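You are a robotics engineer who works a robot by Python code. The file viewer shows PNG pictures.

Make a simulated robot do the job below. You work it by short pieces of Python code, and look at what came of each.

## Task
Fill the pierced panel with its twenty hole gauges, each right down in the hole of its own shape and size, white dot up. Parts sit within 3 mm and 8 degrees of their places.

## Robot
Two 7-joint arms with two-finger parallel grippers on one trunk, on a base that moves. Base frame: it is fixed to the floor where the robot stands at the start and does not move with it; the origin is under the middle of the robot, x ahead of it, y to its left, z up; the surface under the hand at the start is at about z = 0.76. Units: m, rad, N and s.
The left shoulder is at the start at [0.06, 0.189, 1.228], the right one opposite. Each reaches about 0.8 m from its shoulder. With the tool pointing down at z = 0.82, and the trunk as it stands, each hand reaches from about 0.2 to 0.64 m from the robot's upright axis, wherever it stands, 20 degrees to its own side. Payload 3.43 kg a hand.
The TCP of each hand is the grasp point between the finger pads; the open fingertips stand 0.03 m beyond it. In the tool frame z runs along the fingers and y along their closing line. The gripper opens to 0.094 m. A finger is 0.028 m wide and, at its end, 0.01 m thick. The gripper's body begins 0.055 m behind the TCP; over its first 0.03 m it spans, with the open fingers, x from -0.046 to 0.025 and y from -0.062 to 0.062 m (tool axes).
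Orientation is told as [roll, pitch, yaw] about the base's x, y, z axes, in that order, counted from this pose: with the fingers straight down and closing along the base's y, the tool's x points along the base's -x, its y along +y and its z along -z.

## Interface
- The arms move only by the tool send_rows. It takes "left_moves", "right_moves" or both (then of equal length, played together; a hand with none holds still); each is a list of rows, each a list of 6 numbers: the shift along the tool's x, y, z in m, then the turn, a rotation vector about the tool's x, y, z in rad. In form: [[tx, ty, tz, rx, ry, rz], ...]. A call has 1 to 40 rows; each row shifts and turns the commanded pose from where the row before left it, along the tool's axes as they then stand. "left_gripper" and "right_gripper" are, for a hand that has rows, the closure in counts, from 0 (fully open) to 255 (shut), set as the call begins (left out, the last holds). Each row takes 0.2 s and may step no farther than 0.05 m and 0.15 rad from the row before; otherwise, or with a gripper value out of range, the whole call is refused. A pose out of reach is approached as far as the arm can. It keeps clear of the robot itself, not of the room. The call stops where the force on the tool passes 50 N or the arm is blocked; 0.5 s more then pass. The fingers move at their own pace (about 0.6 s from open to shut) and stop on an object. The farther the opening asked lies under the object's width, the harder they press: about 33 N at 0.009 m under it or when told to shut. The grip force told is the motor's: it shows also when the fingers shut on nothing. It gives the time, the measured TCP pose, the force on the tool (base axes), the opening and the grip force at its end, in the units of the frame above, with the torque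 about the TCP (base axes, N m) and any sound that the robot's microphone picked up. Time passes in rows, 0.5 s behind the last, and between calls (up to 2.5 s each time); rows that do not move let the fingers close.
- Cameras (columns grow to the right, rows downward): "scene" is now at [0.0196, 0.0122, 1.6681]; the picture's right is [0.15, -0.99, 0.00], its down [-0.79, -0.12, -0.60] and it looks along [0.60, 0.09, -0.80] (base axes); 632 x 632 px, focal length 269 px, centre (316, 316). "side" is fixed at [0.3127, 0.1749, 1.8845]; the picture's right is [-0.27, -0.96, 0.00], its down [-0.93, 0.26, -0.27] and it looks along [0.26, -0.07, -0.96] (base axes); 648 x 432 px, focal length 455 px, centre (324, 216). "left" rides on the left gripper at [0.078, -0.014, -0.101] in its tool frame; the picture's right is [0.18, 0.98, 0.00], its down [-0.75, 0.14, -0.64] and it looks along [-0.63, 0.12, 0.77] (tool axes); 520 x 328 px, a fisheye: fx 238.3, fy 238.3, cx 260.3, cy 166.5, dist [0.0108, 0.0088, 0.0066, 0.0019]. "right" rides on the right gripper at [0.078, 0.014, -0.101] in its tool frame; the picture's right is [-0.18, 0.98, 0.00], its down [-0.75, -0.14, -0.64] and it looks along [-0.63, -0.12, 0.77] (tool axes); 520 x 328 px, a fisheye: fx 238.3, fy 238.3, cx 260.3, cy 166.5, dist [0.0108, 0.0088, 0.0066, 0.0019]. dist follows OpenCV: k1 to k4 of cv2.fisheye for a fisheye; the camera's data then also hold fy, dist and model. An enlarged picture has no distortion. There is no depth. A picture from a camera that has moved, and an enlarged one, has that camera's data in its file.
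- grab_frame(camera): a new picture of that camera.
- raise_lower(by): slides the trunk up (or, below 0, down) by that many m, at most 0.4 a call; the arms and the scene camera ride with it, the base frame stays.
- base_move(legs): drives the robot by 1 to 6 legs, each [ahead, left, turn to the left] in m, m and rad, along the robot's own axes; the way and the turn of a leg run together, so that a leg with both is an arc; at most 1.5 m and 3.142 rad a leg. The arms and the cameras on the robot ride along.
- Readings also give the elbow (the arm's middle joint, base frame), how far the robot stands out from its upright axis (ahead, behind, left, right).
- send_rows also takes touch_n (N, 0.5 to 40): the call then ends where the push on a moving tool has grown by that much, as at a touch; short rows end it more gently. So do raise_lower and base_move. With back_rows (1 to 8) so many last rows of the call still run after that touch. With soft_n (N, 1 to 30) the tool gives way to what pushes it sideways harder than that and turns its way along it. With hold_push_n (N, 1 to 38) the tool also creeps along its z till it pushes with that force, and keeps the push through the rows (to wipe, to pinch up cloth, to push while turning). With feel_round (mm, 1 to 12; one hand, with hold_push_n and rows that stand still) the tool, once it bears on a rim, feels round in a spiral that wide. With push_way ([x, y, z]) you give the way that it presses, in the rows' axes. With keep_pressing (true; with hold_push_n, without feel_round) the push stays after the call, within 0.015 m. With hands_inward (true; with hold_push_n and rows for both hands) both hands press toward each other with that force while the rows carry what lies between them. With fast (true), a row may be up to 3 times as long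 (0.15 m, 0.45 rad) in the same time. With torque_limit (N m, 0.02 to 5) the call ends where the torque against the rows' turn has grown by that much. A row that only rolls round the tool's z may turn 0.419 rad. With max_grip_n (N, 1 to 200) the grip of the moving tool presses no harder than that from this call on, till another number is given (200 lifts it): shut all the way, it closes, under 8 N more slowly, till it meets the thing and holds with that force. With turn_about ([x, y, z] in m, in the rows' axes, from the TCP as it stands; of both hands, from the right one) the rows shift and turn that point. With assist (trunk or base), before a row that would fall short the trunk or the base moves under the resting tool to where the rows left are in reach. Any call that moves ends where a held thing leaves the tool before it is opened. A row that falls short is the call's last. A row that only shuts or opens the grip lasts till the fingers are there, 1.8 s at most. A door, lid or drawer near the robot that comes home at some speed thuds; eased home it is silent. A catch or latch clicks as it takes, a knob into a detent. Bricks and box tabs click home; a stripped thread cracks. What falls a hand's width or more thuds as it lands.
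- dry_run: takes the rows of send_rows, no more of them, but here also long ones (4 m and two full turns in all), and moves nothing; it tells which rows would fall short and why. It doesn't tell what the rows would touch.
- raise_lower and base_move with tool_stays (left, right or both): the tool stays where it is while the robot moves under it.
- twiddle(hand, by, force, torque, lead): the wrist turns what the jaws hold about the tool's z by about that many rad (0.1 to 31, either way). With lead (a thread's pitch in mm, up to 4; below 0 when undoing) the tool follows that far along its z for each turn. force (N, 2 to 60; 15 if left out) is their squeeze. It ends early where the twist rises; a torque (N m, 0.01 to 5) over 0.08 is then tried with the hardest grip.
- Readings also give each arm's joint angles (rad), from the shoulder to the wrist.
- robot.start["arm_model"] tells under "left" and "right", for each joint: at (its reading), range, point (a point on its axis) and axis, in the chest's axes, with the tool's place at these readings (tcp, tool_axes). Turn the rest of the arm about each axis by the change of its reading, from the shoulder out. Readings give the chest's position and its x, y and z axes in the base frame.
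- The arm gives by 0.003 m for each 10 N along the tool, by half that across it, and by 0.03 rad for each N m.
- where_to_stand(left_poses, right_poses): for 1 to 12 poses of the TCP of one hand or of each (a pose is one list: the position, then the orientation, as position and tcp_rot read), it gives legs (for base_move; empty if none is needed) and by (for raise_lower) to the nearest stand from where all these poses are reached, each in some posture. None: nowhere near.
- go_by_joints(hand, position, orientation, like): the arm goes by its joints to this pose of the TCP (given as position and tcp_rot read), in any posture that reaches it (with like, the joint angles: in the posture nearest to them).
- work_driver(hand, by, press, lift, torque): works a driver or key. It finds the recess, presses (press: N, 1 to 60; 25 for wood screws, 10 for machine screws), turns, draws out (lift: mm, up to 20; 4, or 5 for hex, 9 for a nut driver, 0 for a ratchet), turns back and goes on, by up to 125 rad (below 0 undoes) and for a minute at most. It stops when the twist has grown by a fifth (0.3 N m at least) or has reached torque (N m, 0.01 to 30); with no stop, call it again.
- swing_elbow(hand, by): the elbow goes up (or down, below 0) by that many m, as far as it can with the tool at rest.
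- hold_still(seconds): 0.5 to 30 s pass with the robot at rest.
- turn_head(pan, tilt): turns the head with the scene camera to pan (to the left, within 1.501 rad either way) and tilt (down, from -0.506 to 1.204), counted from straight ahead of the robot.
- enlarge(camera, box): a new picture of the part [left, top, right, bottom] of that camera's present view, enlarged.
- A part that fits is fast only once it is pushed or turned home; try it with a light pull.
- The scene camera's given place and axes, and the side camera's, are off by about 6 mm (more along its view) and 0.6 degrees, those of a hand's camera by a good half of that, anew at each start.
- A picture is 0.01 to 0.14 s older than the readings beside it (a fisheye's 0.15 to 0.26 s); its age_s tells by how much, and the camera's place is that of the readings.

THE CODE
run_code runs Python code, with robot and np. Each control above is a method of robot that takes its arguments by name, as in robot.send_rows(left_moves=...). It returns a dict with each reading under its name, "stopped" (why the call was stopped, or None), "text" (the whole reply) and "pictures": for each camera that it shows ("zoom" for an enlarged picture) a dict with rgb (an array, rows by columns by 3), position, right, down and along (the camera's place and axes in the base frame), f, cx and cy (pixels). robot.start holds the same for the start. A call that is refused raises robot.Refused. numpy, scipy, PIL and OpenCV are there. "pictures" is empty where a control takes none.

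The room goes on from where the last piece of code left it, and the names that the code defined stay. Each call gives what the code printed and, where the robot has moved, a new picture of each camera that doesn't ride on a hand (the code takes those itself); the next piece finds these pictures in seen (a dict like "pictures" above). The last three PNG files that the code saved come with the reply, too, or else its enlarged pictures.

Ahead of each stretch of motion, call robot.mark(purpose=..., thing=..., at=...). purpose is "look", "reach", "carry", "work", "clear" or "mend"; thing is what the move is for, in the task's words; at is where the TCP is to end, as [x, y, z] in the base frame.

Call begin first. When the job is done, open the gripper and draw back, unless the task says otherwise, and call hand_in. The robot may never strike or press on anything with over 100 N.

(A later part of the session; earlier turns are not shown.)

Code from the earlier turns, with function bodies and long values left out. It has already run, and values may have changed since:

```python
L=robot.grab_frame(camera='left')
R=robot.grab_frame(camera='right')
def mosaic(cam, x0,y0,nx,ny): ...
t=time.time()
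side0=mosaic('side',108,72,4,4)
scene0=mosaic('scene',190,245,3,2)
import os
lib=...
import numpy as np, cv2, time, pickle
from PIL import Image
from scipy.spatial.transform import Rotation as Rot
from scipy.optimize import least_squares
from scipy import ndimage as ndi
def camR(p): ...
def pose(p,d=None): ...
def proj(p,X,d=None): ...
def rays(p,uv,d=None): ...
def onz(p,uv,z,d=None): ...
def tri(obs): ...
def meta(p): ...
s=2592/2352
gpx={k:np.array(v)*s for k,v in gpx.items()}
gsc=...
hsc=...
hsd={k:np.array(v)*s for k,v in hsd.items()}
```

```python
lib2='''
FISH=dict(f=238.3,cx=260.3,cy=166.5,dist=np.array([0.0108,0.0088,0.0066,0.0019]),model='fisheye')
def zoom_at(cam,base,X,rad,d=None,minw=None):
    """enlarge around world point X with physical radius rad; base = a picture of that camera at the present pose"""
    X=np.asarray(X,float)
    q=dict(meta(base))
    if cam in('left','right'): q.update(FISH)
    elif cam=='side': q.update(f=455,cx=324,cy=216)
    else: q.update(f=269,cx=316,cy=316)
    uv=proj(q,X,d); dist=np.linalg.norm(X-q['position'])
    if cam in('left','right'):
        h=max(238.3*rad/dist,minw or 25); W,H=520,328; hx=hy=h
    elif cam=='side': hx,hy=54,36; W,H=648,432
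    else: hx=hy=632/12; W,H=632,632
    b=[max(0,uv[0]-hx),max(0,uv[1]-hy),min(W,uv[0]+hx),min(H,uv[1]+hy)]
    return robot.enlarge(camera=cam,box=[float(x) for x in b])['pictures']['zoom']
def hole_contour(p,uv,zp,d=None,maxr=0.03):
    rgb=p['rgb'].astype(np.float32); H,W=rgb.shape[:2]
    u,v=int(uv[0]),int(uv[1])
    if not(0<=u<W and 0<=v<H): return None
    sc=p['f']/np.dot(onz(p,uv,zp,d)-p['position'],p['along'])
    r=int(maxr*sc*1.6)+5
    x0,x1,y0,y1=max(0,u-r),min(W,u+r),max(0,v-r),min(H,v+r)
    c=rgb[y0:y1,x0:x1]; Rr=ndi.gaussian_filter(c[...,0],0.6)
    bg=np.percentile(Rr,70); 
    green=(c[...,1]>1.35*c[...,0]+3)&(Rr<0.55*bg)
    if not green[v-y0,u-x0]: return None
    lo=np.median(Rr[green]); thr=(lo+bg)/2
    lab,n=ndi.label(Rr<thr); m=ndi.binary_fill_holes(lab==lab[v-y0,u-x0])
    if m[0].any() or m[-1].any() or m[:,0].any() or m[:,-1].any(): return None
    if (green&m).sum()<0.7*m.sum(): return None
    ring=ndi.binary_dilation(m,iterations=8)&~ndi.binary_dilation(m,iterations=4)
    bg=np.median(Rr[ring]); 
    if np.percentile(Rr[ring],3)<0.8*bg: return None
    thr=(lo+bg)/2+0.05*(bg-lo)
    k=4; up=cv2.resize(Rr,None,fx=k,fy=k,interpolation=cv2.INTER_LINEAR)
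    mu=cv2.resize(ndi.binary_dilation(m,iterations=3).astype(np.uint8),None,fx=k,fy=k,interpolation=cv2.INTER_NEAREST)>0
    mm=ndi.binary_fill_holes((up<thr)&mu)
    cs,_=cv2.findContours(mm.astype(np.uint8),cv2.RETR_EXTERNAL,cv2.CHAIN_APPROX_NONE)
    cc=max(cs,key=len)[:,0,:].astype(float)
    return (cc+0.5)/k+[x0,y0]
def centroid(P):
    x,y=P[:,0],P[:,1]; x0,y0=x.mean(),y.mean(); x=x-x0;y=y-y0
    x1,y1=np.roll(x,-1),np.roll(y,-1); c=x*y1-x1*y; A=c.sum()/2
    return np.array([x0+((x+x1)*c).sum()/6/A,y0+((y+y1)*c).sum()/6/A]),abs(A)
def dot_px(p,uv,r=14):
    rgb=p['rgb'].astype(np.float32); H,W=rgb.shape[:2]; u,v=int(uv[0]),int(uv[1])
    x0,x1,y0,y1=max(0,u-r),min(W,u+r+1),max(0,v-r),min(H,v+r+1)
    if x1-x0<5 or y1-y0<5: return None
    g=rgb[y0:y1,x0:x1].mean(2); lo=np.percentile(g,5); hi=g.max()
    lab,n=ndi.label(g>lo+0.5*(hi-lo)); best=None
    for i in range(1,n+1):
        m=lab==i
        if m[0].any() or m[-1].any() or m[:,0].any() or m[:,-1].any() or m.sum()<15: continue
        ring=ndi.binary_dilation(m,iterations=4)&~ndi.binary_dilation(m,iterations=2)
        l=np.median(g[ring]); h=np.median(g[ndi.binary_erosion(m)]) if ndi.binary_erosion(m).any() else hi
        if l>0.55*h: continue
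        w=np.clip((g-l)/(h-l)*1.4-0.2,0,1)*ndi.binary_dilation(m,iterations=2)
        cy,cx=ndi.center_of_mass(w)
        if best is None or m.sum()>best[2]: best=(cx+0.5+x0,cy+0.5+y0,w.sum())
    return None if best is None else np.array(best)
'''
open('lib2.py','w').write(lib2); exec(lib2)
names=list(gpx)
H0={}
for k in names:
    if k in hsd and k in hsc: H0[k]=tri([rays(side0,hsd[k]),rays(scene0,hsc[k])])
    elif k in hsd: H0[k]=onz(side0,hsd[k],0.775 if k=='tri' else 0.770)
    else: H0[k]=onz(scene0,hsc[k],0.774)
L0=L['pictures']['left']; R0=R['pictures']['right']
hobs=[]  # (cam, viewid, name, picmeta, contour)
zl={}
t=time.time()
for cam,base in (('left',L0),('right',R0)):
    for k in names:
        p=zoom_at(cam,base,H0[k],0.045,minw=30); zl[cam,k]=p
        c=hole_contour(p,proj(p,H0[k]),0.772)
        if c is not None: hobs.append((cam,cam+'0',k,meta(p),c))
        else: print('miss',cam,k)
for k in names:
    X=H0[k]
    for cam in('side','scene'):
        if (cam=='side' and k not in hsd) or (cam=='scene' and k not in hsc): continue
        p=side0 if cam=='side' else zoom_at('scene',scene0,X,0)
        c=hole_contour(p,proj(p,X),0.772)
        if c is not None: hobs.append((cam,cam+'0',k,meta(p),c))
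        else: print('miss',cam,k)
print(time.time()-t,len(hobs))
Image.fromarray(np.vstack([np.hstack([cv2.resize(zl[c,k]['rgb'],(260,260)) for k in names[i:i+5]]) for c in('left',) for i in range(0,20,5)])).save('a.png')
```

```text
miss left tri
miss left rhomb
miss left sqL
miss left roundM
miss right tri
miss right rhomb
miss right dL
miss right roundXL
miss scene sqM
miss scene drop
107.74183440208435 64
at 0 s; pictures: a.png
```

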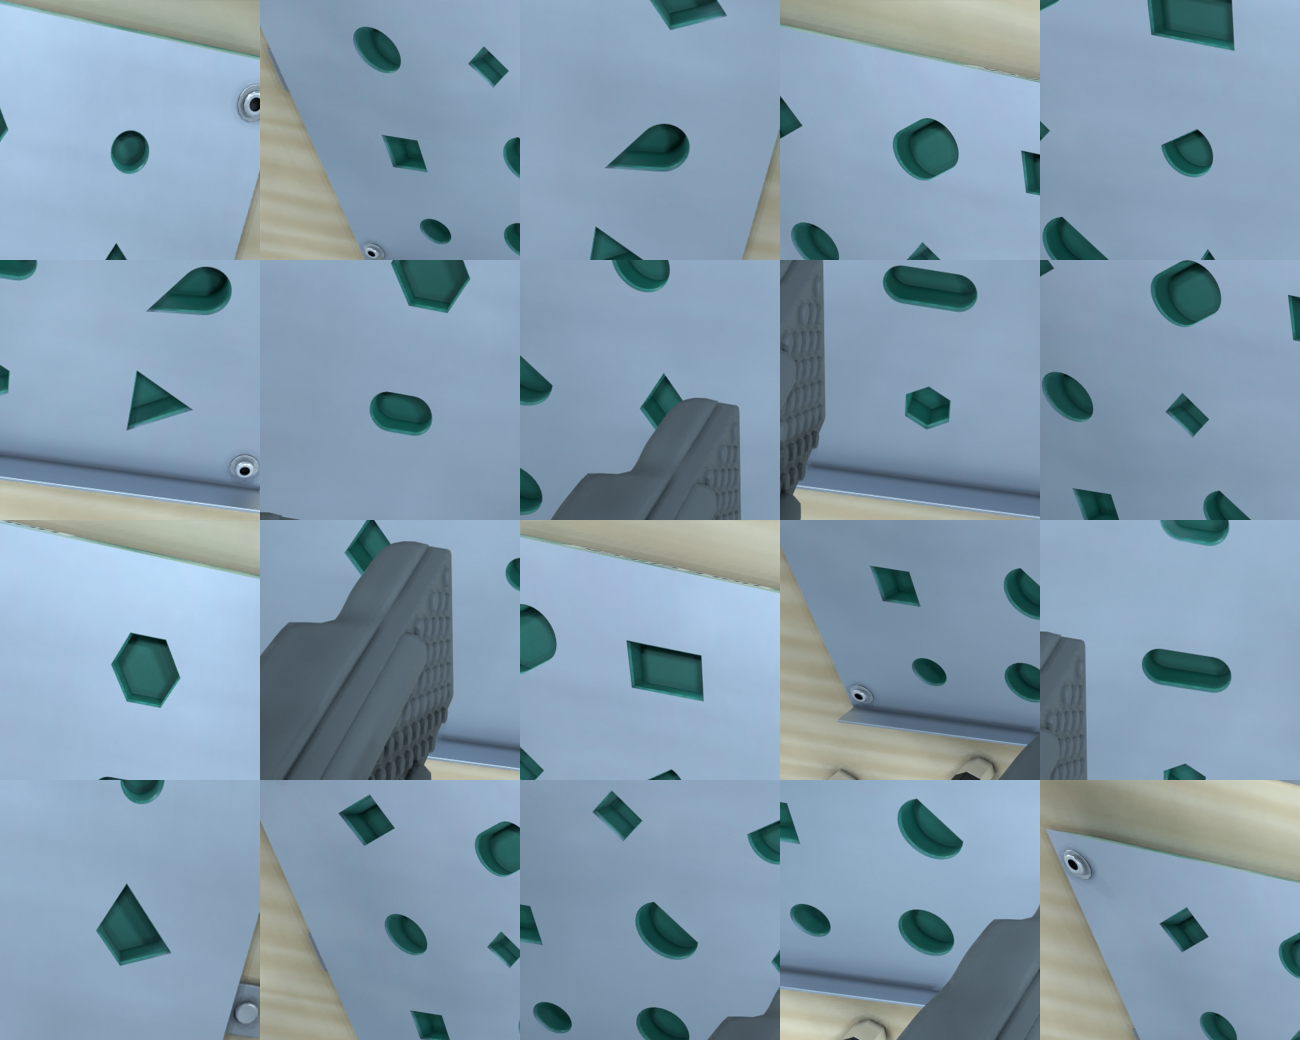

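```python
gobs=[]
G0={}
for k in names:
    d=dot_px(side0,gpx[k],r=16); gobs.append(('side','side0',k,meta(side0),d[:2]))
    G0[k]=onz(side0,d[:2],0.79)
    if k in gsc:
        X=tri([rays(side0,gpx[k]),rays(scene0,gsc[k])]); G0[k]=X
        p=zoom_at('scene',scene0,X,0); d2=dot_px(p,proj(p,X),r=12)
        if d2 is None: print('miss',k)
        else: gobs.append(('scene','scene0',k,meta(p),d2[:2]))
def hole_uv(m,c,zp,d):
    P=onz(m,c,zp,d); cc,A=centroid(P[:,:2]); return proj(m,[cc[0],cc[1],zp],d),cc,A
cams=['side','scene','left','right']
def ba(hobs,gobs,H,G,zp,zg,D,verbose=True):
    ho=[(c,k,m,hole_uv(m,cc,zp,D[c])[0]) for c,v,k,m,cc in hobs]
    x0=np.r_[np.concatenate([D[c] for c in cams]),zp,zg,np.concatenate([H[k][:2] for k in names]),np.concatenate([G[k][:2] for k in names])]
    def un(x):
        return {c:x[6*i:6*i+6] for i,c in enumerate(cams)},x[24],x[25],{k:np.r_[x[26+2*i:28+2*i],x[24]] for i,k in enumerate(names)},{k:np.r_[x[66+2*i:68+2*i],x[25]] for i,k in enumerate(names)}
    def f(x):
        D,zp,zg,H,G=un(x); r=[]
        for c,k,m,uv in ho: r+=list((proj(m,H[k],D[c])-uv)/0.3)
        for c,v,k,m,uv in gobs: r+=list((proj(m,G[k],D[c])-uv)/0.3)
        for c in cams:
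            s=1 if c in('side','scene') else 0.55
            r+=list(D[c]/(s*np.array([.004,.004,.006,.007,.007,.007])))
        return np.array(r)
    s=least_squares(f,x0,x_scale=0.001,loss='soft_l1')
    r=f(s.x); n=2*len(ho)
    if verbose: print('rms px',0.3*r[:n].std(),0.3*r[n:-24].std(),'max',0.3*abs(r[:-24]).max())
    return un(s.x)
D={c:np.zeros(6) for c in cams}; H,G,zp,zg=H0,G0,0.772,0.79
for it in range(2): D,zp,zg,H,G=ba(hobs,gobs,H,G,zp,zg,D)
print(zp,zg)
for c in cams: print(c,(D[c]*1000).round(1))
for k in names: print(k,H[k].round(4),G[k].round(4))
```

```text
rms px 0.12119554119044645 0.026117695755409908 max 0.7352603955333734
rms px 0.12107086107088685 0.026166904552574293 max 0.730549849736235
0.7838460205272452 0.8021850024044371
side [-0.5  1.  -6.8 -1.3 -4.6 -0.7]
scene [-1.2 -5.4  0.9  0.  -1.3 -3.8]
left [-3.5 -0.2 -1.4  2.3  2.2  8.2]
right [ 1.3 -1.4  1.9 -3.8  6.2  3.5]
roundS [0.3795 0.2408 0.7838] [0.8393 0.4405 0.8022]
sqM [ 0.5003 -0.049   0.7838] [0.8666 0.325  0.8022]
drop [0.4962 0.2504 0.7838] [0.8821 0.1129 0.8022]
ovalL [0.38   0.0274 0.7838] [0.8176 0.1509 0.8022]
dS [0.4359 0.0881 0.7838] [0.7524 0.1707 0.8022]
tri [0.5508 0.2412 0.7838] [0.7825 0.0443 0.8022]
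ovalS [0.4348 0.1672 0.7838] [ 0.8554 -0.0065  0.8022]
rhomb [0.4987 0.0934 0.7838] [ 0.7919 -0.0352  0.8022]
hexS [0.5508 0.1698 0.7838] [ 0.6496 -0.0461  0.8022]
sqS [0.4367 0.0156 0.7838] [ 0.6806 -0.1532  0.8022]
hexL [0.3807 0.175  0.7838] [ 0.8127 -0.2857  0.8022]
sqL [0.5536 0.1048 0.7838] [ 0.7238 -0.337   0.8022]
rectL [0.3805 0.0934 0.7838] [ 0.6175 -0.2334  0.8022]
roundM [ 0.5559 -0.0459  0.7838] [ 0.6102 -0.293   0.8022]
slot [0.4953 0.1677 0.7838] [ 0.5491 -0.2558  0.8022]
trap [0.4332 0.2479 0.7838] [0.7456 0.5032 0.8022]
roundL [ 0.4389 -0.0452  0.7838] [0.6656 0.2903 0.8022]
dL [0.4929 0.0266 0.7838] [0.6123 0.4823 0.8022]
roundXL [0.5529 0.0152 0.7838] [0.5949 0.5628 0.8022]
rectS [ 0.3798 -0.0463  0.7838] [0.5326 0.4256 0.8022]
at 0 s; pictures: 100_zoom.png, 101_zoom.png, 102_zoom.png
```

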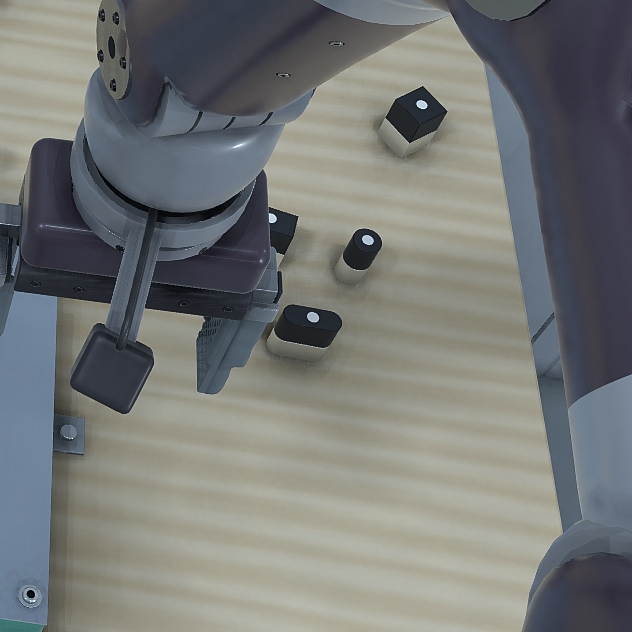

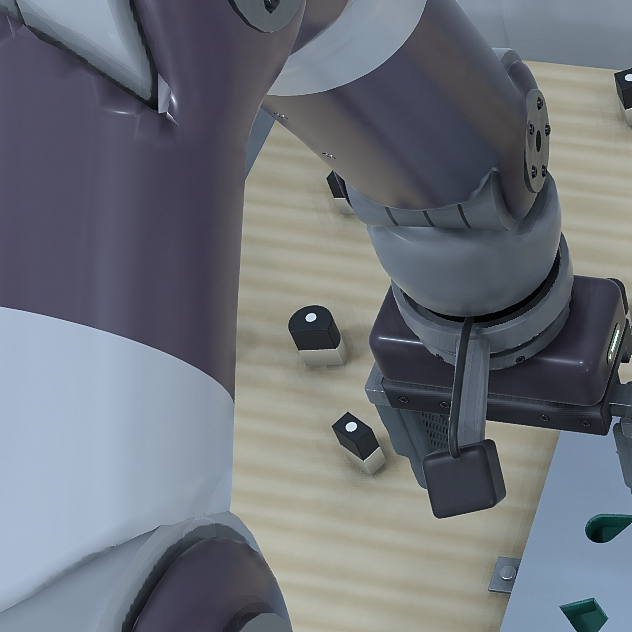

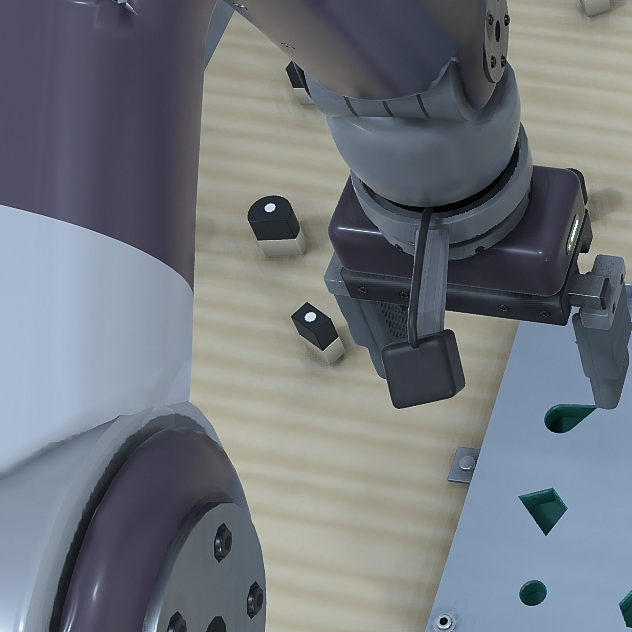

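```python
def rectify(p,c,z,half,res,d=None,yaw=0):
    n=int(round(2*half/res)); a=(np.arange(n)+0.5)*res-half
    U,V=np.meshgrid(a,a)   # image right = -y, image down = -x
    dx,dy=-V,-U; cs,sn=np.cos(yaw),np.sin(yaw)
    X=np.stack([c[0]+cs*dx-sn*dy,c[1]+sn*dx+cs*dy,np.full_like(U,z)],-1)
    uv=proj(p,X,d)-0.5
    return cv2.remap(p['rgb'],uv[...,0].astype(np.float32),uv[...,1].astype(np.float32),cv2.INTER_CUBIC)
tiles=[]
for k in names:
    im=rectify(side0,G[k],zg,0.026,0.0002,D['side']).astype(float); im=(255*(im/255)**0.55).astype(np.uint8).copy()
    cv2.putText(im,k,(4,16),0,0.55,(255,0,0),1); tiles.append(im)
Image.fromarray(np.vstack([np.hstack(tiles[i:i+5]) for i in range(0,20,5)])).save('a.png')
tiles=[]
for k in names:
    im=np.full((260,260,3),255,np.uint8)
    for c,v,kk,m,cc in hobs:
        if kk==k:
            P=onz(m,cc,zp,D[c])[:,:2]-H[k][:2]
            q=np.c_[130-P[:,1]/0.0002,130-P[:,0]/0.0002]
            cv2.polylines(im,[(q*16).astype(np.int32)],True,{'side':(255,0,0),'scene':(0,160,0),'left':(0,0,255),'right':(0,0,0)}[c],1,cv2.LINE_AA,4)
    cv2.putText(im,k,(4,16),0,0.55,(255,0,0),1); tiles.append(im)
Image.fromarray(np.vstack([np.hstack(tiles[i:i+5]) for i in range(0,20,5)])).save('b.png')
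```

```text
at 0 s; pictures: a.png, b.png
```

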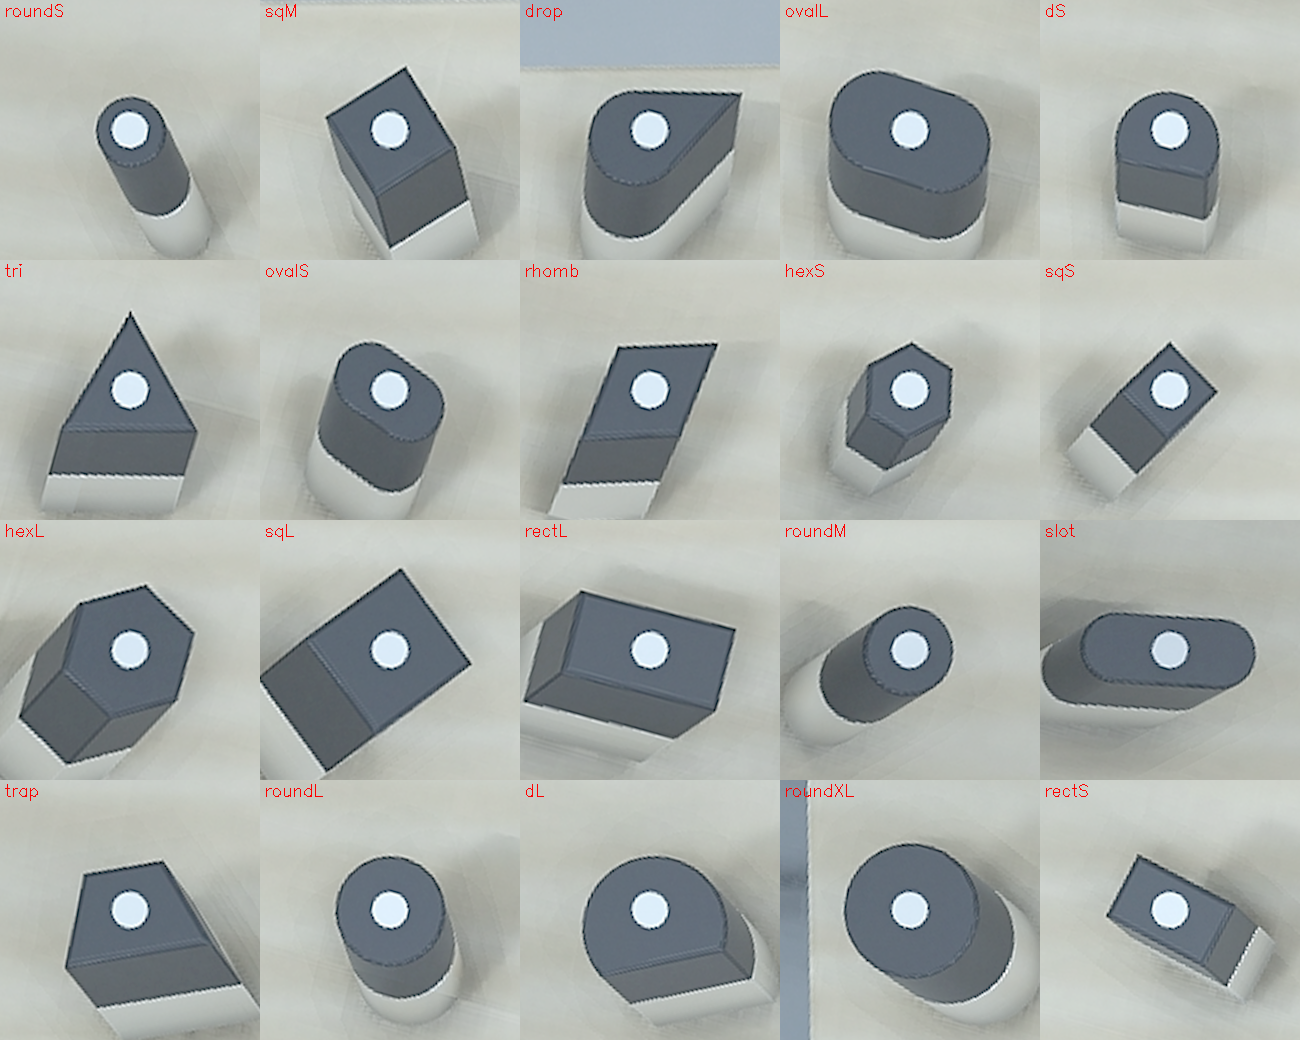

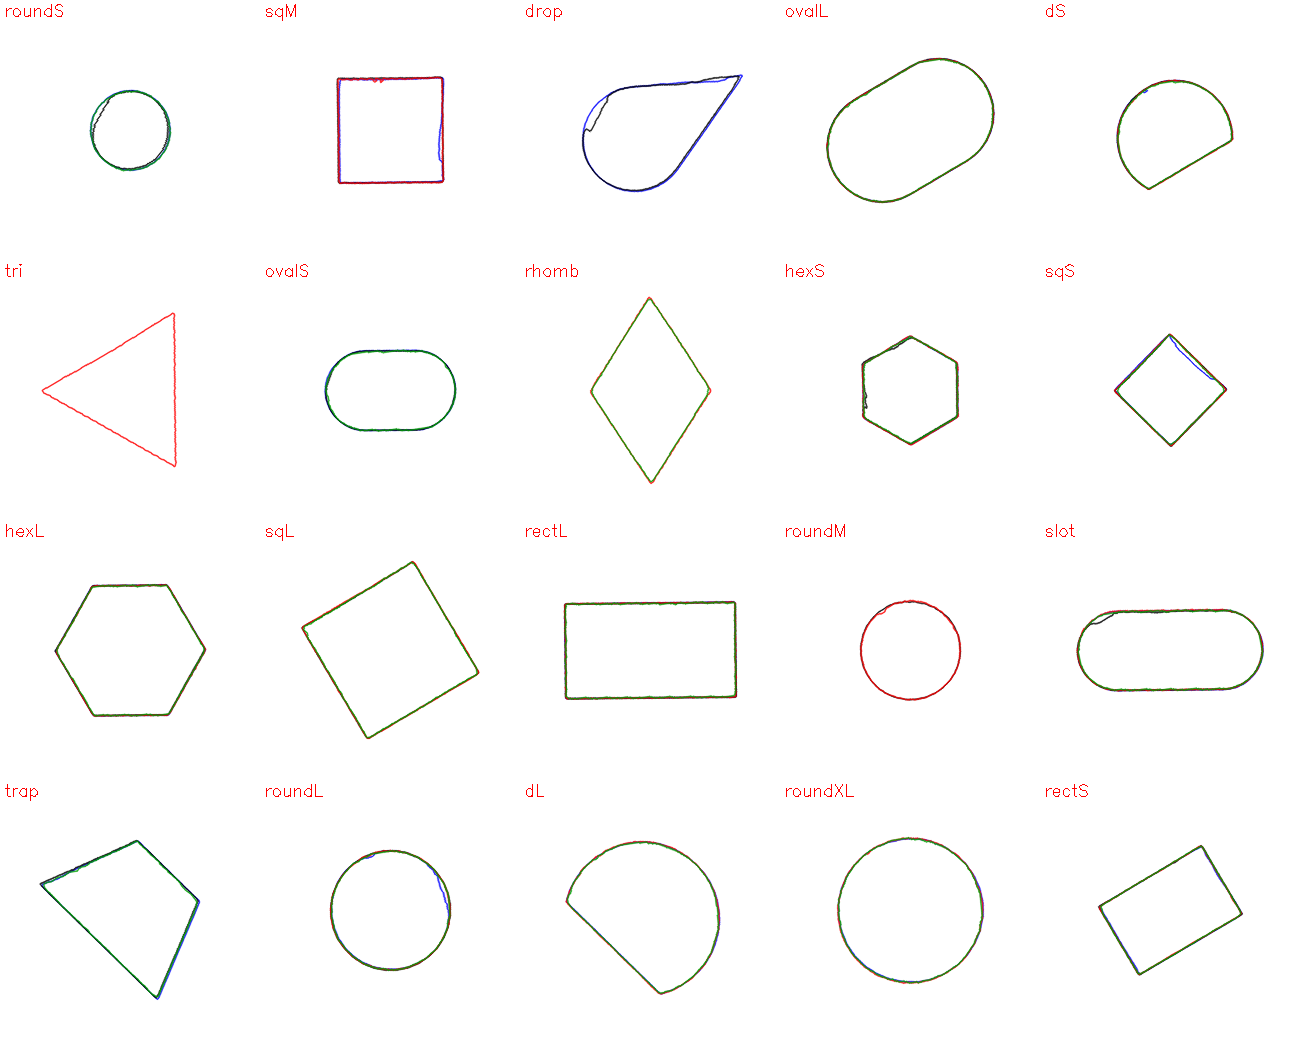

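```python
lib3='''
KIND={'roundS':'round','roundM':'round','roundL':'round','roundXL':'round','sqS':'sq','sqM':'sq','sqL':'sq','rectS':'rect','rectL':'rect','ovalS':'ob','ovalL':'ob','slot':'ob','hexS':'hex','hexL':'hex','tri':'tri','rhomb':'rhomb','dS':'D','dL':'D','drop':'drop','trap':'trap'}
SYM={'round':0,'sq':4,'rect':2,'ob':2,'hex':6,'tri':3,'rhomb':2,'D':1,'drop':1,'trap':1}
def arc(cx,cy,r,a0,a1,n):
    a=np.linspace(a0,a1,n); return np.c_[cx+r*np.cos(a),cy+r*np.sin(a)]
def shape(kind,q):
    pi=np.pi
    if kind=='round': P=arc(0,0,q[0],0,2*pi,73)[:-1]
    elif kind=='sq': a=q[0]/2; P=np.array([[a,-a],[a,a],[-a,a],[-a,-a]])
    elif kind=='rect': a,b=q[0]/2,q[1]/2; P=np.array([[a,-b],[a,b],[-a,b],[-a,-b]])
    elif kind=='ob': r=q[1]/2; e=q[0]/2-r; P=np.r_[arc(e,0,r,-pi/2,pi/2,31),arc(-e,0,r,pi/2,3*pi/2,31)]
    elif kind=='hex': P=arc(0,0,q[0]/2/np.cos(pi/6),0,2*pi,7)[:-1]
    elif kind=='tri': P=arc(0,0,q[0]/np.sqrt(3),0,2*pi,4)[:-1]
    elif kind=='rhomb': P=np.array([[q[0]/2,0],[0,q[1]/2],[-q[0]/2,0],[0,-q[1]/2]])
    elif kind=='D': a=np.arccos(-q[1]/q[0]); P=arc(0,0,q[0],-a,a,49)
    elif kind=='drop': a=np.arccos(q[0]/q[1]); P=np.r_[[[q[1],0]],arc(0,0,q[0],a,2*pi-a,49)]
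    elif kind=='trap': P=np.array([[q[2]/2,-q[1]/2],[q[2]/2,q[1]/2],[-q[2]/2,q[0]/2],[-q[2]/2,-q[0]/2]])
    return P-centroid(P)[0]
def R2(a): return np.array([[np.cos(a),-np.sin(a)],[np.sin(a),np.cos(a)]])
def edges(P):
    E=np.roll(P,-1,0)-P; N=np.c_[E[:,1],-E[:,0]]; N/=np.linalg.norm(N,axis=1)[:,None]
    return N,(N*P).sum(1)
def sdf(P,X):
    N,h=edges(P); return (X@N.T-h).max(-1)
def inset(P,c):
    N,h=edges(P); N0=np.roll(N,1,0)
    return P-c*(N+N0)/(1+(N*N0).sum(1))[:,None]
def wrap(a,per=2*np.pi): return (a+per/2)%per-per/2
'''
open('lib3.py','w').write(lib3); exec(lib3)
q0={'roundS':[8],'roundM':[10],'roundL':[12],'roundXL':[14.5],'sqS':[16],'sqM':[21],'sqL':[26],'rectS':[24,16],'rectL':[34,19],'ovalS':[26,16],'ovalL':[35,22],'slot':[37,16],'hexS':[19],'hexL':[26],'tri':[31],'rhomb':[37,24],'dS':[11.5,6],'dL':[15.5,8],'drop':[10.5,25],'trap':[33,17,18]}
HS={};HY={};HQ={}
for k in names:
    pts=np.vstack([onz(m,cc[::max(1,len(cc)//200)],zp,D[c])[:,:2]-H[k][:2] for c,v,kk,m,cc in hobs if kk==k and not (c=='right' and H[k][1]>0.15) and not (c=='left' and H[k][1]<0.05)])*1000
    best=None
    for a0 in np.arange(0,6.28,0.5):
        s=least_squares(lambda x: sdf(shape(KIND[k],x[3:]),(pts-x[:2])@R2(x[2])),np.r_[0,0,a0,q0[k]],loss='soft_l1',f_scale=0.1)
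        if best is None or s.cost<best.cost-1e-6: best=s
        if KIND[k]=='round': break
    x=best.x; n=SYM[KIND[k]]; HY[k]=wrap(x[2],2*np.pi/n) if n else 0; HQ[k]=x[3:]/1000; HS[k]=shape(KIND[k],HQ[k])
    print(k,x[:2].round(2),np.degrees(HY[k]).round(1),x[3:].round(2),best.fun.std().round(3))
    H[k][:2]+=x[:2]/1000
```

```text
roundS [-0.03 -0.  ] 0.0 [7.92] 0.057
sqM [-0.02 -0.01] 0.6 [20.86] 0.091
<string>:16: RuntimeWarning: invalid value encountered in arccos
drop [-0.01  0.04] -60.1 [10.43 24.64] 0.11
ovalL [-0.    0.02] -59.4 [34.98 21.9 ] 0.067
<string>:15: RuntimeWarning: invalid value encountered in arccos
dS [-0.01 -0.01] 30.6 [11.46  6.15] 0.076
tri [-0.  0.] -29.4 [30.74] 0.063
ovalS [-0.01 -0.02] -89.3 [25.88 15.82] 0.092
rhomb [-0.02  0.  ] 0.5 [37.5  24.11] 0.075
hexS [ 0.01 -0.01] 0.5 [18.78] 0.089
sqS [ 0.01 -0.01] -44.4 [15.78] 0.093
hexL [-0.01 -0.02] -29.4 [25.93] 0.067
sqL [ 0.02 -0.01] 30.6 [25.85] 0.086
rectL [ 0. -0.] 0.6 [18.92 34.  ] 0.066
roundM [ 0.01 -0.01] 0.0 [9.88] 0.094
slot [0.03 0.03] -89.3 [36.88 15.8 ] 0.081
trap [0.02 0.02] -44.3 [32.43 17.33 19.79] 0.098
roundL [ 0.   -0.02] 0.0 [11.9] 0.069
dL [-0.01  0.05] -44.4 [15.39  8.19] 0.084
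roundXL [-0.03  0.05] 0.0 [14.4] 0.085
rectS [0.01 0.04] 30.6 [15.87 23.95] 0.06
at 0 s; pictures: none, as the robot has not moved
```

```python
for k in('rectL','rectS'):
    HQ[k]=HQ[k][::-1].copy(); HY[k]=wrap(HY[k]+np.pi/2,np.pi); HS[k]=shape('rect',HQ[k])
PY=np.radians(0.6)
for k in names:
    if KIND[k]!='round': HY[k]=np.radians(15)*np.round((HY[k]-PY)/np.radians(15))+PY
lib4='''
from scipy.spatial import ConvexHull
def dark_contour(p,uv,r):
    rgb=p['rgb'].astype(np.float32); H_,W=rgb.shape[:2]; u,v=int(uv[0]),int(uv[1])
    x0,x1,y0,y1=max(0,u-r),min(W,u+r),max(0,v-r),min(H_,v+r)
    g=ndi.gaussian_filter(rgb[y0:y1,x0:x1,:2].mean(2),0.5)
    bg=np.percentile(g,65); lo=np.percentile(g,1.5)+8; thr=(lo+bg)/2-0.05*(bg-lo)
    k=4; up=cv2.resize(g,None,fx=k,fy=k,interpolation=cv2.INTER_LINEAR)
    lab,n=ndi.label(ndi.binary_fill_holes(up<thr)); l=lab[(v-y0)*k,(u-x0)*k]
    if l==0: return None
    cs,_=cv2.findContours((lab==l).astype(np.uint8),cv2.RETR_EXTERNAL,cv2.CHAIN_APPROX_NONE)
    cc=max(cs,key=len)[:,0,:].astype(float)
    return (cc+0.5)/k+[x0,y0]
def prism_hull(m,P,xy,yaw,z1,z0,d):
    W=P@R2(yaw).T+xy; X=np.r_[np.c_[W,np.full(len(W),z1)],np.c_[W,np.full(len(W),z0)]]
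    uv=proj(m,X,d); return uv[ConvexHull(uv).vertices]
'''
open('lib4.py','w').write(lib4); exec(lib4)
GY={};GS={};GC={}
tiles=[]
for k in names:
    uv=proj(side0,G[k],D['side']); cc=dark_contour(side0,uv,75)[::3]
    best=None; n=SYM[KIND[k]]
    for a0 in (np.arange(0,2*np.pi/n,0.35) if n else [0]):
        f=lambda x: sdf(prism_hull(side0,inset(HS[k],x[3]/1000),G[k][:2]+x[:2]/1000,x[2],zg,zg-x[4]/1000,D['side']),cc)
        s=least_squares(f,[0,0,a0,1,22],loss='soft_l1',f_scale=0.3)
        if best is None or s.cost<best.cost: best=s
    x=best.x; GY[k]=wrap(x[2],2*np.pi/n) if n else 0; GC[k]=x[3]
    print(k,x[:2].round(2),np.degrees(GY[k]).round(1),'inset',x[3].round(2),'black',x[4].round(1),best.fun.std().round(2),'| hole',np.degrees(HY[k]).round(1))
```

```text
roundS [-0.36 -0.19] 0.0 inset 0.97 black 21.0 0.13 | hole 0.0
sqM [-0.39 -0.18] 32.0 inset 0.95 black 20.9 0.15 | hole 0.6
drop [-0.37 -0.53] -66.8 inset 0.8 black 20.3 0.19 | hole -59.4
ovalL [-0.37 -0.  ] 70.9 inset 0.96 black 21.0 0.15 | hole -59.4
dS [-1.29  0.12] -11.9 inset 0.86 black 20.5 0.63 | hole 30.6
tri [-0.38  0.1 ] -0.8 inset 0.79 black 20.5 0.21 | hole -29.4
ovalS [-0.41  0.09] 54.4 inset 0.92 black 21.1 0.15 | hole -89.4
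rhomb [-0.55  0.28] -55.4 inset 0.72 black 21.3 3.21 | hole 0.6
hexS [-0.22  0.16] -2.7 inset 0.88 black 21.1 0.14 | hole 0.6
sqS [-0.22  0.35] 44.8 inset 0.82 black 21.3 3.37 | hole -44.4
hexL [-0.33  0.34] -14.6 inset 0.98 black 21.1 0.14 | hole -29.4
sqL [-0.21  0.46] 36.4 inset 0.86 black 21.1 4.38 | hole 30.6
rectL [-0.14  0.24] 76.2 inset 1.01 black 21.2 0.13 | hole -89.4
roundM [-0.2   0.34] 0.0 inset 0.92 black 21.1 0.15 | hole 0.0
slot [-0.23  6.13] 84.0 inset -1.24 black 10.2 5.73 | hole -89.4
trap [-1.31 -0.52] 9.4 inset 0.81 black 20.8 3.62 | hole -44.4
roundL [-0.29 -0.32] 0.0 inset 0.8 black 34.4 4.35 | hole 0.0
dL [-1.38 -1.53] 11.8 inset 0.16 black 18.0 4.35 | hole -44.4
roundXL [-0.11 -0.54] 0.0 inset 0.77 black 20.2 2.93 | hole 0.0
rectS [ 1.33 -0.97] 71.8 inset 0.96 black 38.3 4.08 | hole -59.4
at 0 s; pictures: none, as the robot has not moved
```

```python
lib5='''
def prism_samples(P,c,h1,h0=None,step=0.0008):
    """edge samples of a prism with top at z=0 in own frame; c = camera in own frame. returns points, tangents, kinds"""
    N,h=edges(P); vis=N@c[:2]-h>0; Q=np.roll(P,-1,0); pts=[];tan=[];kd=[]
    for i in range(len(P)):
        Ln=np.linalg.norm(Q[i]-P[i]); t=(Q[i]-P[i])/Ln
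        if Ln>0.003: n=int((Ln-0.002)/step)+1; ss=np.linspace(0.001,Ln-0.001,n)
        else: ss=[Ln/2]
        for s in ss:
            x=P[i]+t*s
            if vis[i]:
                pts.append([*x,-h1]);tan.append([*t,0]);kd.append(1)
                if h0: pts.append([*x,-h0]);tan.append([*t,0]);kd.append(3)
            else: pts.append([*x,0]);tan.append([*t,0]);kd.append(0)
        if vis[i]!=vis[i-1]:
            sg=-1 if vis[i] else 1
            for z in np.arange(0.002,h1-0.0015,step*1.5): pts.append([*P[i],-z]);tan.append([0,0,sg]);kd.append(2)
            if h0:
                for z in np.arange(h1+0.002,h0-0.002,step*1.5): pts.append([*P[i],-z]);tan.append([0,0,sg]);kd.append(4)
    return np.array(pts),np.array(tan),np.array(kd)
def gray(p,sig=0.7):
    if '_g' not in p: p['_g']=ndi.gaussian_filter(p['rgb'][...,:2].astype(np.float32).mean(2),sig)
    return p['_g']
def edge_search(g,uv,nrm,rng,pol=1,mins=4,maxin=None):
    s=np.arange(-rng-1,rng+1.01,0.25)
    X=uv[:,None,:]+nrm[:,None,:]*s[None,:,None]-0.5; tg=np.c_[-nrm[:,1],nrm[:,0]][:,None,:]
    I=sum(ndi.map_coordinates(g,[(X+a*tg)[...,1],(X+a*tg)[...,0]],order=1,mode='nearest') for a in(-1,0,1))/3
    dI=ndi.gaussian_filter1d(I,2,axis=1,order=1,mode='nearest')*4
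    pol=np.broadcast_to(pol,len(uv))[:,None]
    dI=np.where(pol==0,abs(dI),dI*pol); j=dI[:,3:-3].argmax(1)+3; i=np.arange(len(uv))
    a,b,c=dI[i,j-1],dI[i,j],dI[i,j+1]
    off=s[j]+0.25*np.clip(0.5*(a-c)/np.minimum(a-2*b+c,-1e-6),-1,1)
    ok=(b>mins)&(abs(off)<rng)&(uv[:,0]>3)&(uv[:,1]>3)&(uv[:,0]<g.shape[1]-3)&(uv[:,1]<g.shape[0]-3)
    return uv+nrm*off[:,None],ok,b
def img_normals(p,X,T,d):
    uv=proj(p,X,d); t=proj(p,X+1e-4*T,d)-uv; t/=np.linalg.norm(t,axis=1)[:,None]
    return uv,np.c_[-t[:,1],t[:,0]]
def Rz(a): return Rot.from_rotvec([0,0,a]).as_matrix()
def fit_standing(views,P0,x0,free,rngs=(5,3,2),draw=None):
    """x=[x,y,ztop,yaw,inset,black]; views: (pic,d)"""
    x=np.array(x0,float); free=np.array(free)
    N0,h0=edges(P0)
    for rng in rngs:
        obs=[]
        for p,d in views:
            R=Rz(x[3]); c=(pose(p,d)[1]-x[:3])@R; P=inset(P0,x[4])
            pts,tan,kd=prism_samples(P,c,x[5])
            uv,nr=img_normals(p,pts@R.T+x[:3],tan@R.T,d)
            e,ok,b=edge_search(gray(p),uv,nr,rng)
            obs.append((p,d,e[ok],nr[ok]))
        def f(y):
            z=x.copy(); z[free]=y
            return np.concatenate([sdf(prism_hull(p,inset(P0,z[4]),z[:2],z[3],z[2],z[2]-z[5],d),e) for p,d,e,nr in obs])
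        s=least_squares(f,x[free],x_scale=np.array([1e-3,1e-3,1e-3,.05,1e-3,1e-3])[free],loss='cauchy',f_scale=0.3*max(1,rng/3))
        x[free]=s.x
    return x,np.median(abs(s.fun)),len(s.fun)
'''
open('lib5.py','w').write(lib5); exec(lib5)
def meta(p): return {k:v for k,v in p.items() if k not in('rgb','_g')}
GF={}
for k in names:
    x,e,n=fit_standing([(side0,D['side'])],HS[k],[*G[k][:2],zg-0.0006,GY[k],0.0009,0.021],[0,1,4,5]+([3] if SYM[KIND[k]] else []),rngs=(5,3,2,2))
    GF[k]=x
    print(k,((x[:2]-G[k][:2])*1000).round(2),np.degrees(x[3]).round(1),(x[4:]*1000).round(2),round(e,2),n)
```

```text
roundS [-0.03 -0.02] 0.0 [ 0.97 21.17] 0.05 102
sqM [-0.05 -0.04] 32.1 [ 0.94 21.16] 0.03 118
drop [ 0.03 -0.58] -66.8 [ 0.78 20.64] 0.09 126
ovalL [0.01 0.01] 70.7 [ 1.01 21.45] 0.07 118
dS [-0.79  0.16] -11.9 [ 1.02 21.64] 0.1 101
tri [-0.01  0.02] -0.7 [ 0.88 21.12] 0.05 129
ovalS [-0.  0.] 54.1 [ 0.97 21.38] 0.07 112
rhomb [-0.05  0.02] -55.0 [ 0.91 21.04] 0.06 122
hexS [0.02 0.01] -2.9 [ 0.94 21.41] 0.03 90
sqS [0.05 0.05] 44.2 [ 0.96 21.41] 0.07 90
hexL [-0.01  0.05] -14.7 [ 0.99 21.34] 0.05 120
sqL [0.04 0.03] 36.2 [ 0.96 21.41] 0.04 142
rectL [0.01 0.01] 76.2 [ 1.   21.36] 0.09 144
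roundM [-0.02  0.03] 0.0 [ 0.91 21.23] 0.05 102
slot [ 0.04 -0.01] 86.3 [ 0.97 21.53] 0.08 140
trap [-1.05 -0.15] 9.4 [ 0.89 21.09] 0.05 127
roundL [0.06 0.03] 0.0 [ 0.96 21.44] 0.08 102
dL [-1.18 -0.27] 11.8 [ 0.88 21.04] 0.06 105
roundXL [0.05 0.01] 0.0 [ 0.95 21.4 ] 0.08 101
rectS [ 0.01 -0.05] 62.5 [ 0.95 20.91] 0.05 112
at 0 s; pictures: none, as the robot has not moved
```

```python
s=2592/2352
def T2(a,b):
    X=tri([rays(side0,np.array(a)*s,D['side']),rays(scene0,b,D['scene'])]); return X.round(4),(proj(side0,X,D['side'])/s-a).round(1)
print('brass bottom',T2((1163,97),(940,168)))
print('brass top',T2((1163,40),(943,118)))
zt=0.7616
print('table corners',onz(side0,np.array([[22,481],[1945,0],[2275,770],[1192,1497],[2352,1150],[215,1565],[1840,0]])*s,zt,D['side']).round(3))
print('table edge in scene',onz(scene0,np.array([[180,935],[1540,1132],[420,173],[1210,254]]),zt,D['scene']).round(3))
print('panel corners',onz(side0,np.array([[1779,1210],[1600,702],[768,930]])*s,zp,D['side']).round(4), onz(scene0,np.array([[351,865],[1057,966]]),zp,D['scene']).round(4))
for z in (0.79,0.795,0.80,0.805): print('lip',z,onz(side0,np.array([[1603,681],[759,916]])*s,z,D['side']).round(4).tolist(),onz(scene0,np.array([[560,506],[985,555]]),z,D['scene']).round(4).tolist())
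for k in ['drop','hexL','roundS','ovalL']:
    r=robot.where_to_stand(left_poses=[[*GF[k][:2],0.815,0,0,0],[*H[k][:2],0.815,0,0,0],[*H[k][:2],0.86,0,0,0]])
    print(k,r['text'])
r=robot.where_to_stand(left_poses=[[*GF[k][:2],0.815,0,0,0] for k in ['drop','roundS','ovalL','sqM']]+[[*H[k][:2],0.815,0,0,0] for k in ['drop','roundS','ovalL','sqM']]); print(r)
z=robot.enlarge(camera='scene',box=[150,400,500,632])
z=robot.enlarge(camera='side',box=[300,280,530,432])
```

```text
brass bottom (array([0.9392, 0.011 , 0.801 ]), array([ 1. , -0.8]))
brass top (array([0.937 , 0.0123, 0.8542]), array([-1.2,  0.9]))
table corners [[ 0.91   0.6    0.762]
 [ 0.906 -0.398  0.762]
 [ 0.475 -0.404  0.762]
 [ 0.295  0.178  0.762]
 [ 0.299 -0.369  0.762]
 [ 0.383  0.596  0.762]
 [ 0.921 -0.346  0.762]]
table edge in scene [[ 0.293  0.386  0.762]
 [ 0.302 -0.365  0.762]
 [ 0.912  0.421  0.762]
 [ 0.919 -0.202  0.762]]
panel corners [[ 0.3431 -0.1049  0.7838]
 [ 0.5878 -0.1024  0.7838]
 [ 0.5871  0.2968  0.7838]] [[ 0.3402  0.2952  0.7838]
 [ 0.3435 -0.1055  0.7838]]
lip 0.79 [[0.5956, -0.1054, 0.79], [0.593, 0.2986, 0.79]] [[0.5962, 0.2312, 0.79], [0.6007, -0.048, 0.79]]
lip 0.795 [[0.5943, -0.1041, 0.795], [0.5917, 0.2981, 0.795]] [[0.5929, 0.23, 0.795], [0.5974, -0.0477, 0.795]]
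lip 0.8 [[0.593, -0.1028, 0.8], [0.5904, 0.2975, 0.8]] [[0.5897, 0.2287, 0.8], [0.5941, -0.0473, 0.8]]
lip 0.805 [[0.5917, -0.1015, 0.805], [0.5891, 0.297, 0.805]] [[0.5864, 0.2275, 0.805], [0.5908, -0.047, 0.805]]
drop legs: [[0.375, -0.075, 0.0]]
by: 0.0
hexL legs: None
by: None
roundS legs: [[0.3, 0.15, 0.0], [0.0, 0.0, -0.524]]
by: 0.1
ovalL legs: [[0.15, 0.15, 0.0], [0.0, 0.0, -1.047]]
by: -0.1
{'stopped': None, 'text': 'legs: None\nby: None', 'legs': None, 'by': None, 'pictures': {}}
at 0 s; pictures: scene, side, 108_zoom.png, 109_zoom.png
```

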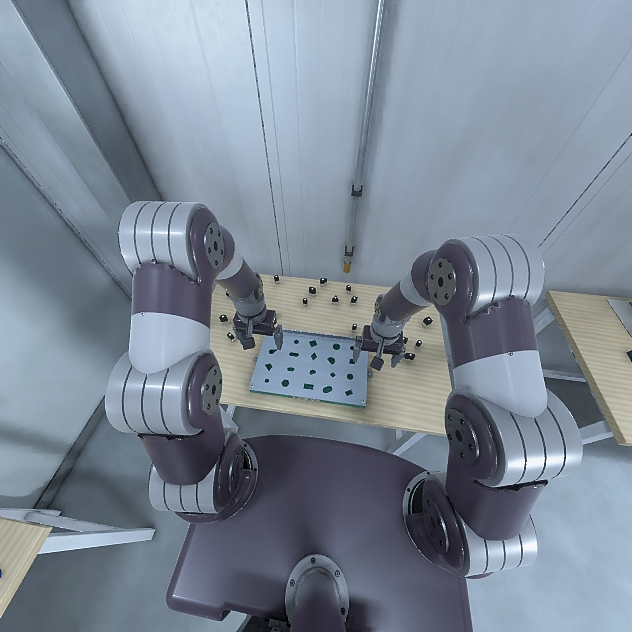

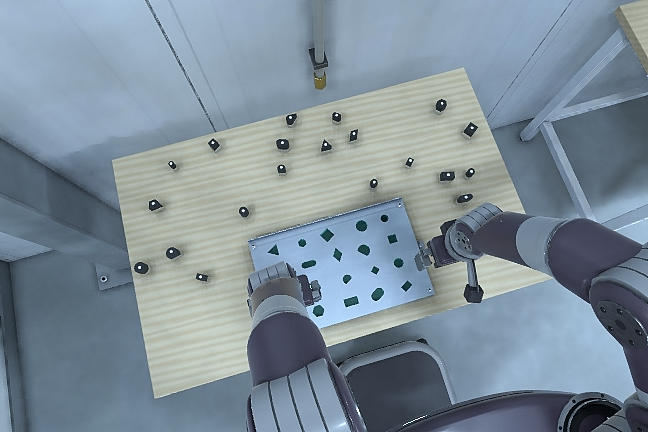

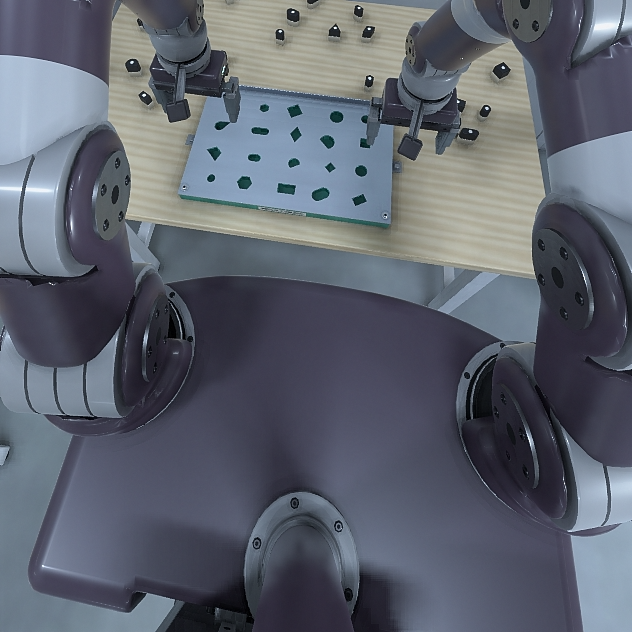

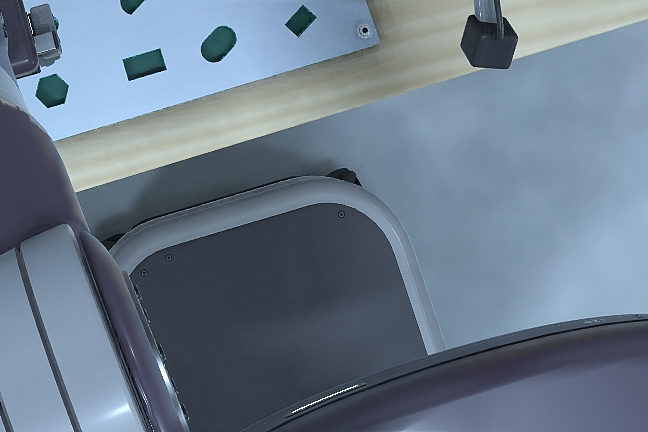

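```python
lib6='''
R0T=np.diag([-1.,1,-1])
def toolR(rpy): return Rot.from_euler('xyz',rpy).as_matrix()@R0T
def rows_from(p0,R0,poses):
    rows=[]
    for p,R in poses:
        rows.append([*map(float,R0.T@(p-p0)),*map(float,Rot.from_matrix(R0.T@R).as_rotvec())]); p0,R0=p,R
    return rows
'''
open('lib6.py','w').write(lib6); exec(lib6)
st=robot.start
p0=np.array(st['left_position']);Rl=toolR(st['left_tcp_rot'])
def dry(hand,pts,yaw=0):
    p0=np.array(st[hand+'_position']);R=toolR(st[hand+'_tcp_rot'])
    return robot.dry_run(**{hand+'_moves':rows_from(p0,R,[(np.array(p),toolR([0,0,yaw])) for p in pts])})
t=time.time()
r=dry('left',[[x,0.19,0.816] for x in np.arange(0.55,0.68,0.01)]); print(r,time.time()-t)
r=dry('left',[[x,0.0,0.816] for x in np.arange(0.30,0.1,-0.01)]); print(r['text'],time.time()-t)
r=dry('left',[[x,0.0,0.886] for x in np.arange(0.30,0.1,-0.01)]); print(r['text'],time.time()-t)
r=dry('left',[[x,0.19,0.886] for x in np.arange(0.30,0.1,-0.01)]); print(r['text'],time.time()-t)
```

```text
{'stopped': None, 'text': 'left hand would fall short: row 8, 9, 10, 11, 12, 13 (row 8: joint 6 at its end (1 is at the shoulder); short by 0.006 m and 0.0 rad; no clear posture reaches the last pose from here; it does with the base 0.1 m ahead and 0.0 to the left; with assist the robot looks for a place from which the rows are in reach)', 'left hand would fall short': 'row 8, 9, 10, 11, 12, 13 (row 8: joint 6 at its end (1 is at the shoulder); short by 0.006 m and 0.0 rad; no clear posture reaches the last pose from here; it does with the base 0.1 m ahead and 0.0 to the left; with assist the robot looks for a place from which the rows are in reach)', 'pictures': {}} 0.8492002487182617
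left hand would fall short: row 13, 14, 15, 16, 17, 18, 19, 20 (row 13: the arm would meet the robot's body; short by 0.013 m and 0.0 rad; the last pose is in reach with the trunk moved by -0.35 m; with assist the robot looks for a place from which the rows are in reach) 2.18000864982605
left hand would fall short: row 12, 13, 14, 15, 16, 17, 18, 19, 20 (row 12: the arm would meet the robot's body; short by 0.007 m and 0.0 rad; the last pose is in reach with the trunk moved by 0.1 m; with assist the robot looks for a place from which the rows are in reach) 3.3125977516174316
left hand would fall short: row 12, 13, 14, 15, 16, 17, 18, 19, 20 (row 12: the arm would meet the robot's body; short by 0.008 m and 0.0 rad; the last pose is in reach with the trunk moved by 0.15 m; with assist the robot looks for a place from which the rows are in reach) 4.192335367202759
at 0 s; pictures: scene, side
```

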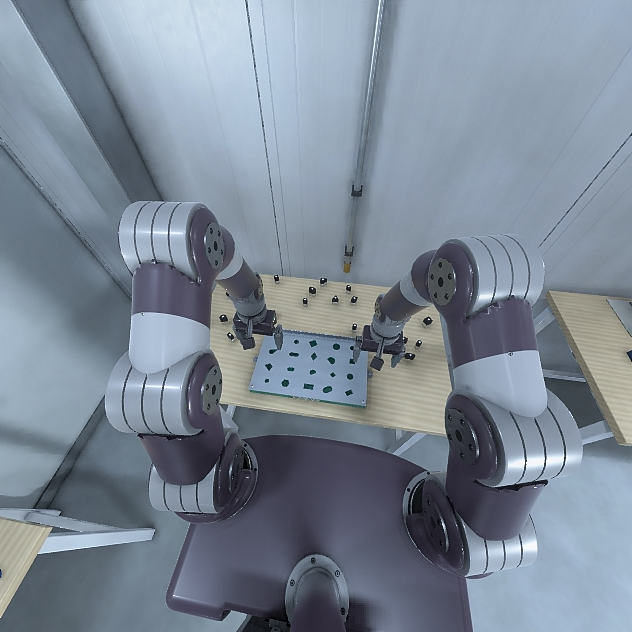

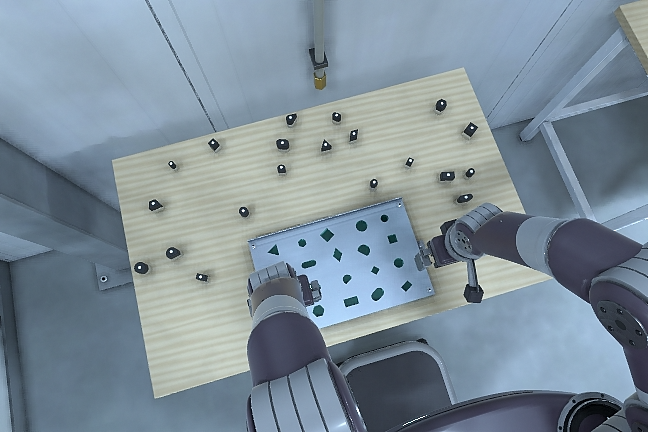

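```python
import re
def first_short(r):
    m=re.search(r'fall short: row (\d+)',r['text']); 
    if not m: return None,''
    w=re.search(r'\(row \d+: ([^;]*)',r['text'])
    return int(m.group(1))-1,(w.group(1) if w else '')
for z in (0.766,0.816,0.866,0.916,0.966):
    xs=np.arange(0.55,0.68,0.005); i,w=first_short(dry('left',[[x,0.19,z] for x in xs])); print('far',z,None if i is None else xs[i-1].round(3),w)
for z in (0.816,0.886,0.956):
    out=[]
    for y in (-0.25,-0.15,-0.05,0.05,0.15,0.25,0.35,0.45):
        xs=np.arange(0.30,-0.02,-0.01); 
        p0=np.array(st['right_position'])
        i,w=first_short(dry('left',[[0.3,0.2,z]]+[[x,y,z] for x in xs])); out.append((y,None if i is None else float(xs[max(i-2,0)].round(2)),w[-12:]))
    print(z,out)
```

```text
far 0.766 0.595 joint 6 at its end (1 is at the shoulder)
far 0.816 0.615 joint 6 at its end (1 is at the shoulder)
far 0.866 0.625 joint 6 at its end (1 is at the shoulder)
far 0.916 0.625 joint 6 at its end (1 is at the shoulder)
far 0.966 0.615 joint 6 at its end (1 is at the shoulder)
0.816 [(-0.25, 0.3, 'he other arm'), (-0.15, 0.3, 'he other arm'), (-0.05, 0.3, 'he other arm'), (0.05, 0.19, "robot's body"), (0.15, 0.19, "robot's body"), (0.25, 0.17, "robot's body"), (0.35, None, ''), (0.45, None, '')]
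0.886 [(-0.25, 0.3, 'he other arm'), (-0.15, 0.3, 'he other arm'), (-0.05, 0.3, 'he other arm'), (0.05, 0.2, "robot's body"), (0.15, 0.2, "robot's body"), (0.25, 0.19, "robot's body"), (0.35, None, ''), (0.45, None, '')]
0.956 [(-0.25, 0.3, 'he other arm'), (-0.15, 0.3, 'he other arm'), (-0.05, 0.3, 'he other arm'), (0.05, 0.27, "robot's body"), (0.15, 0.27, "robot's body"), (0.25, 0.26, "robot's body"), (0.35, None, ''), (0.45, None, '')]
at 0 s; pictures: scene, side
```

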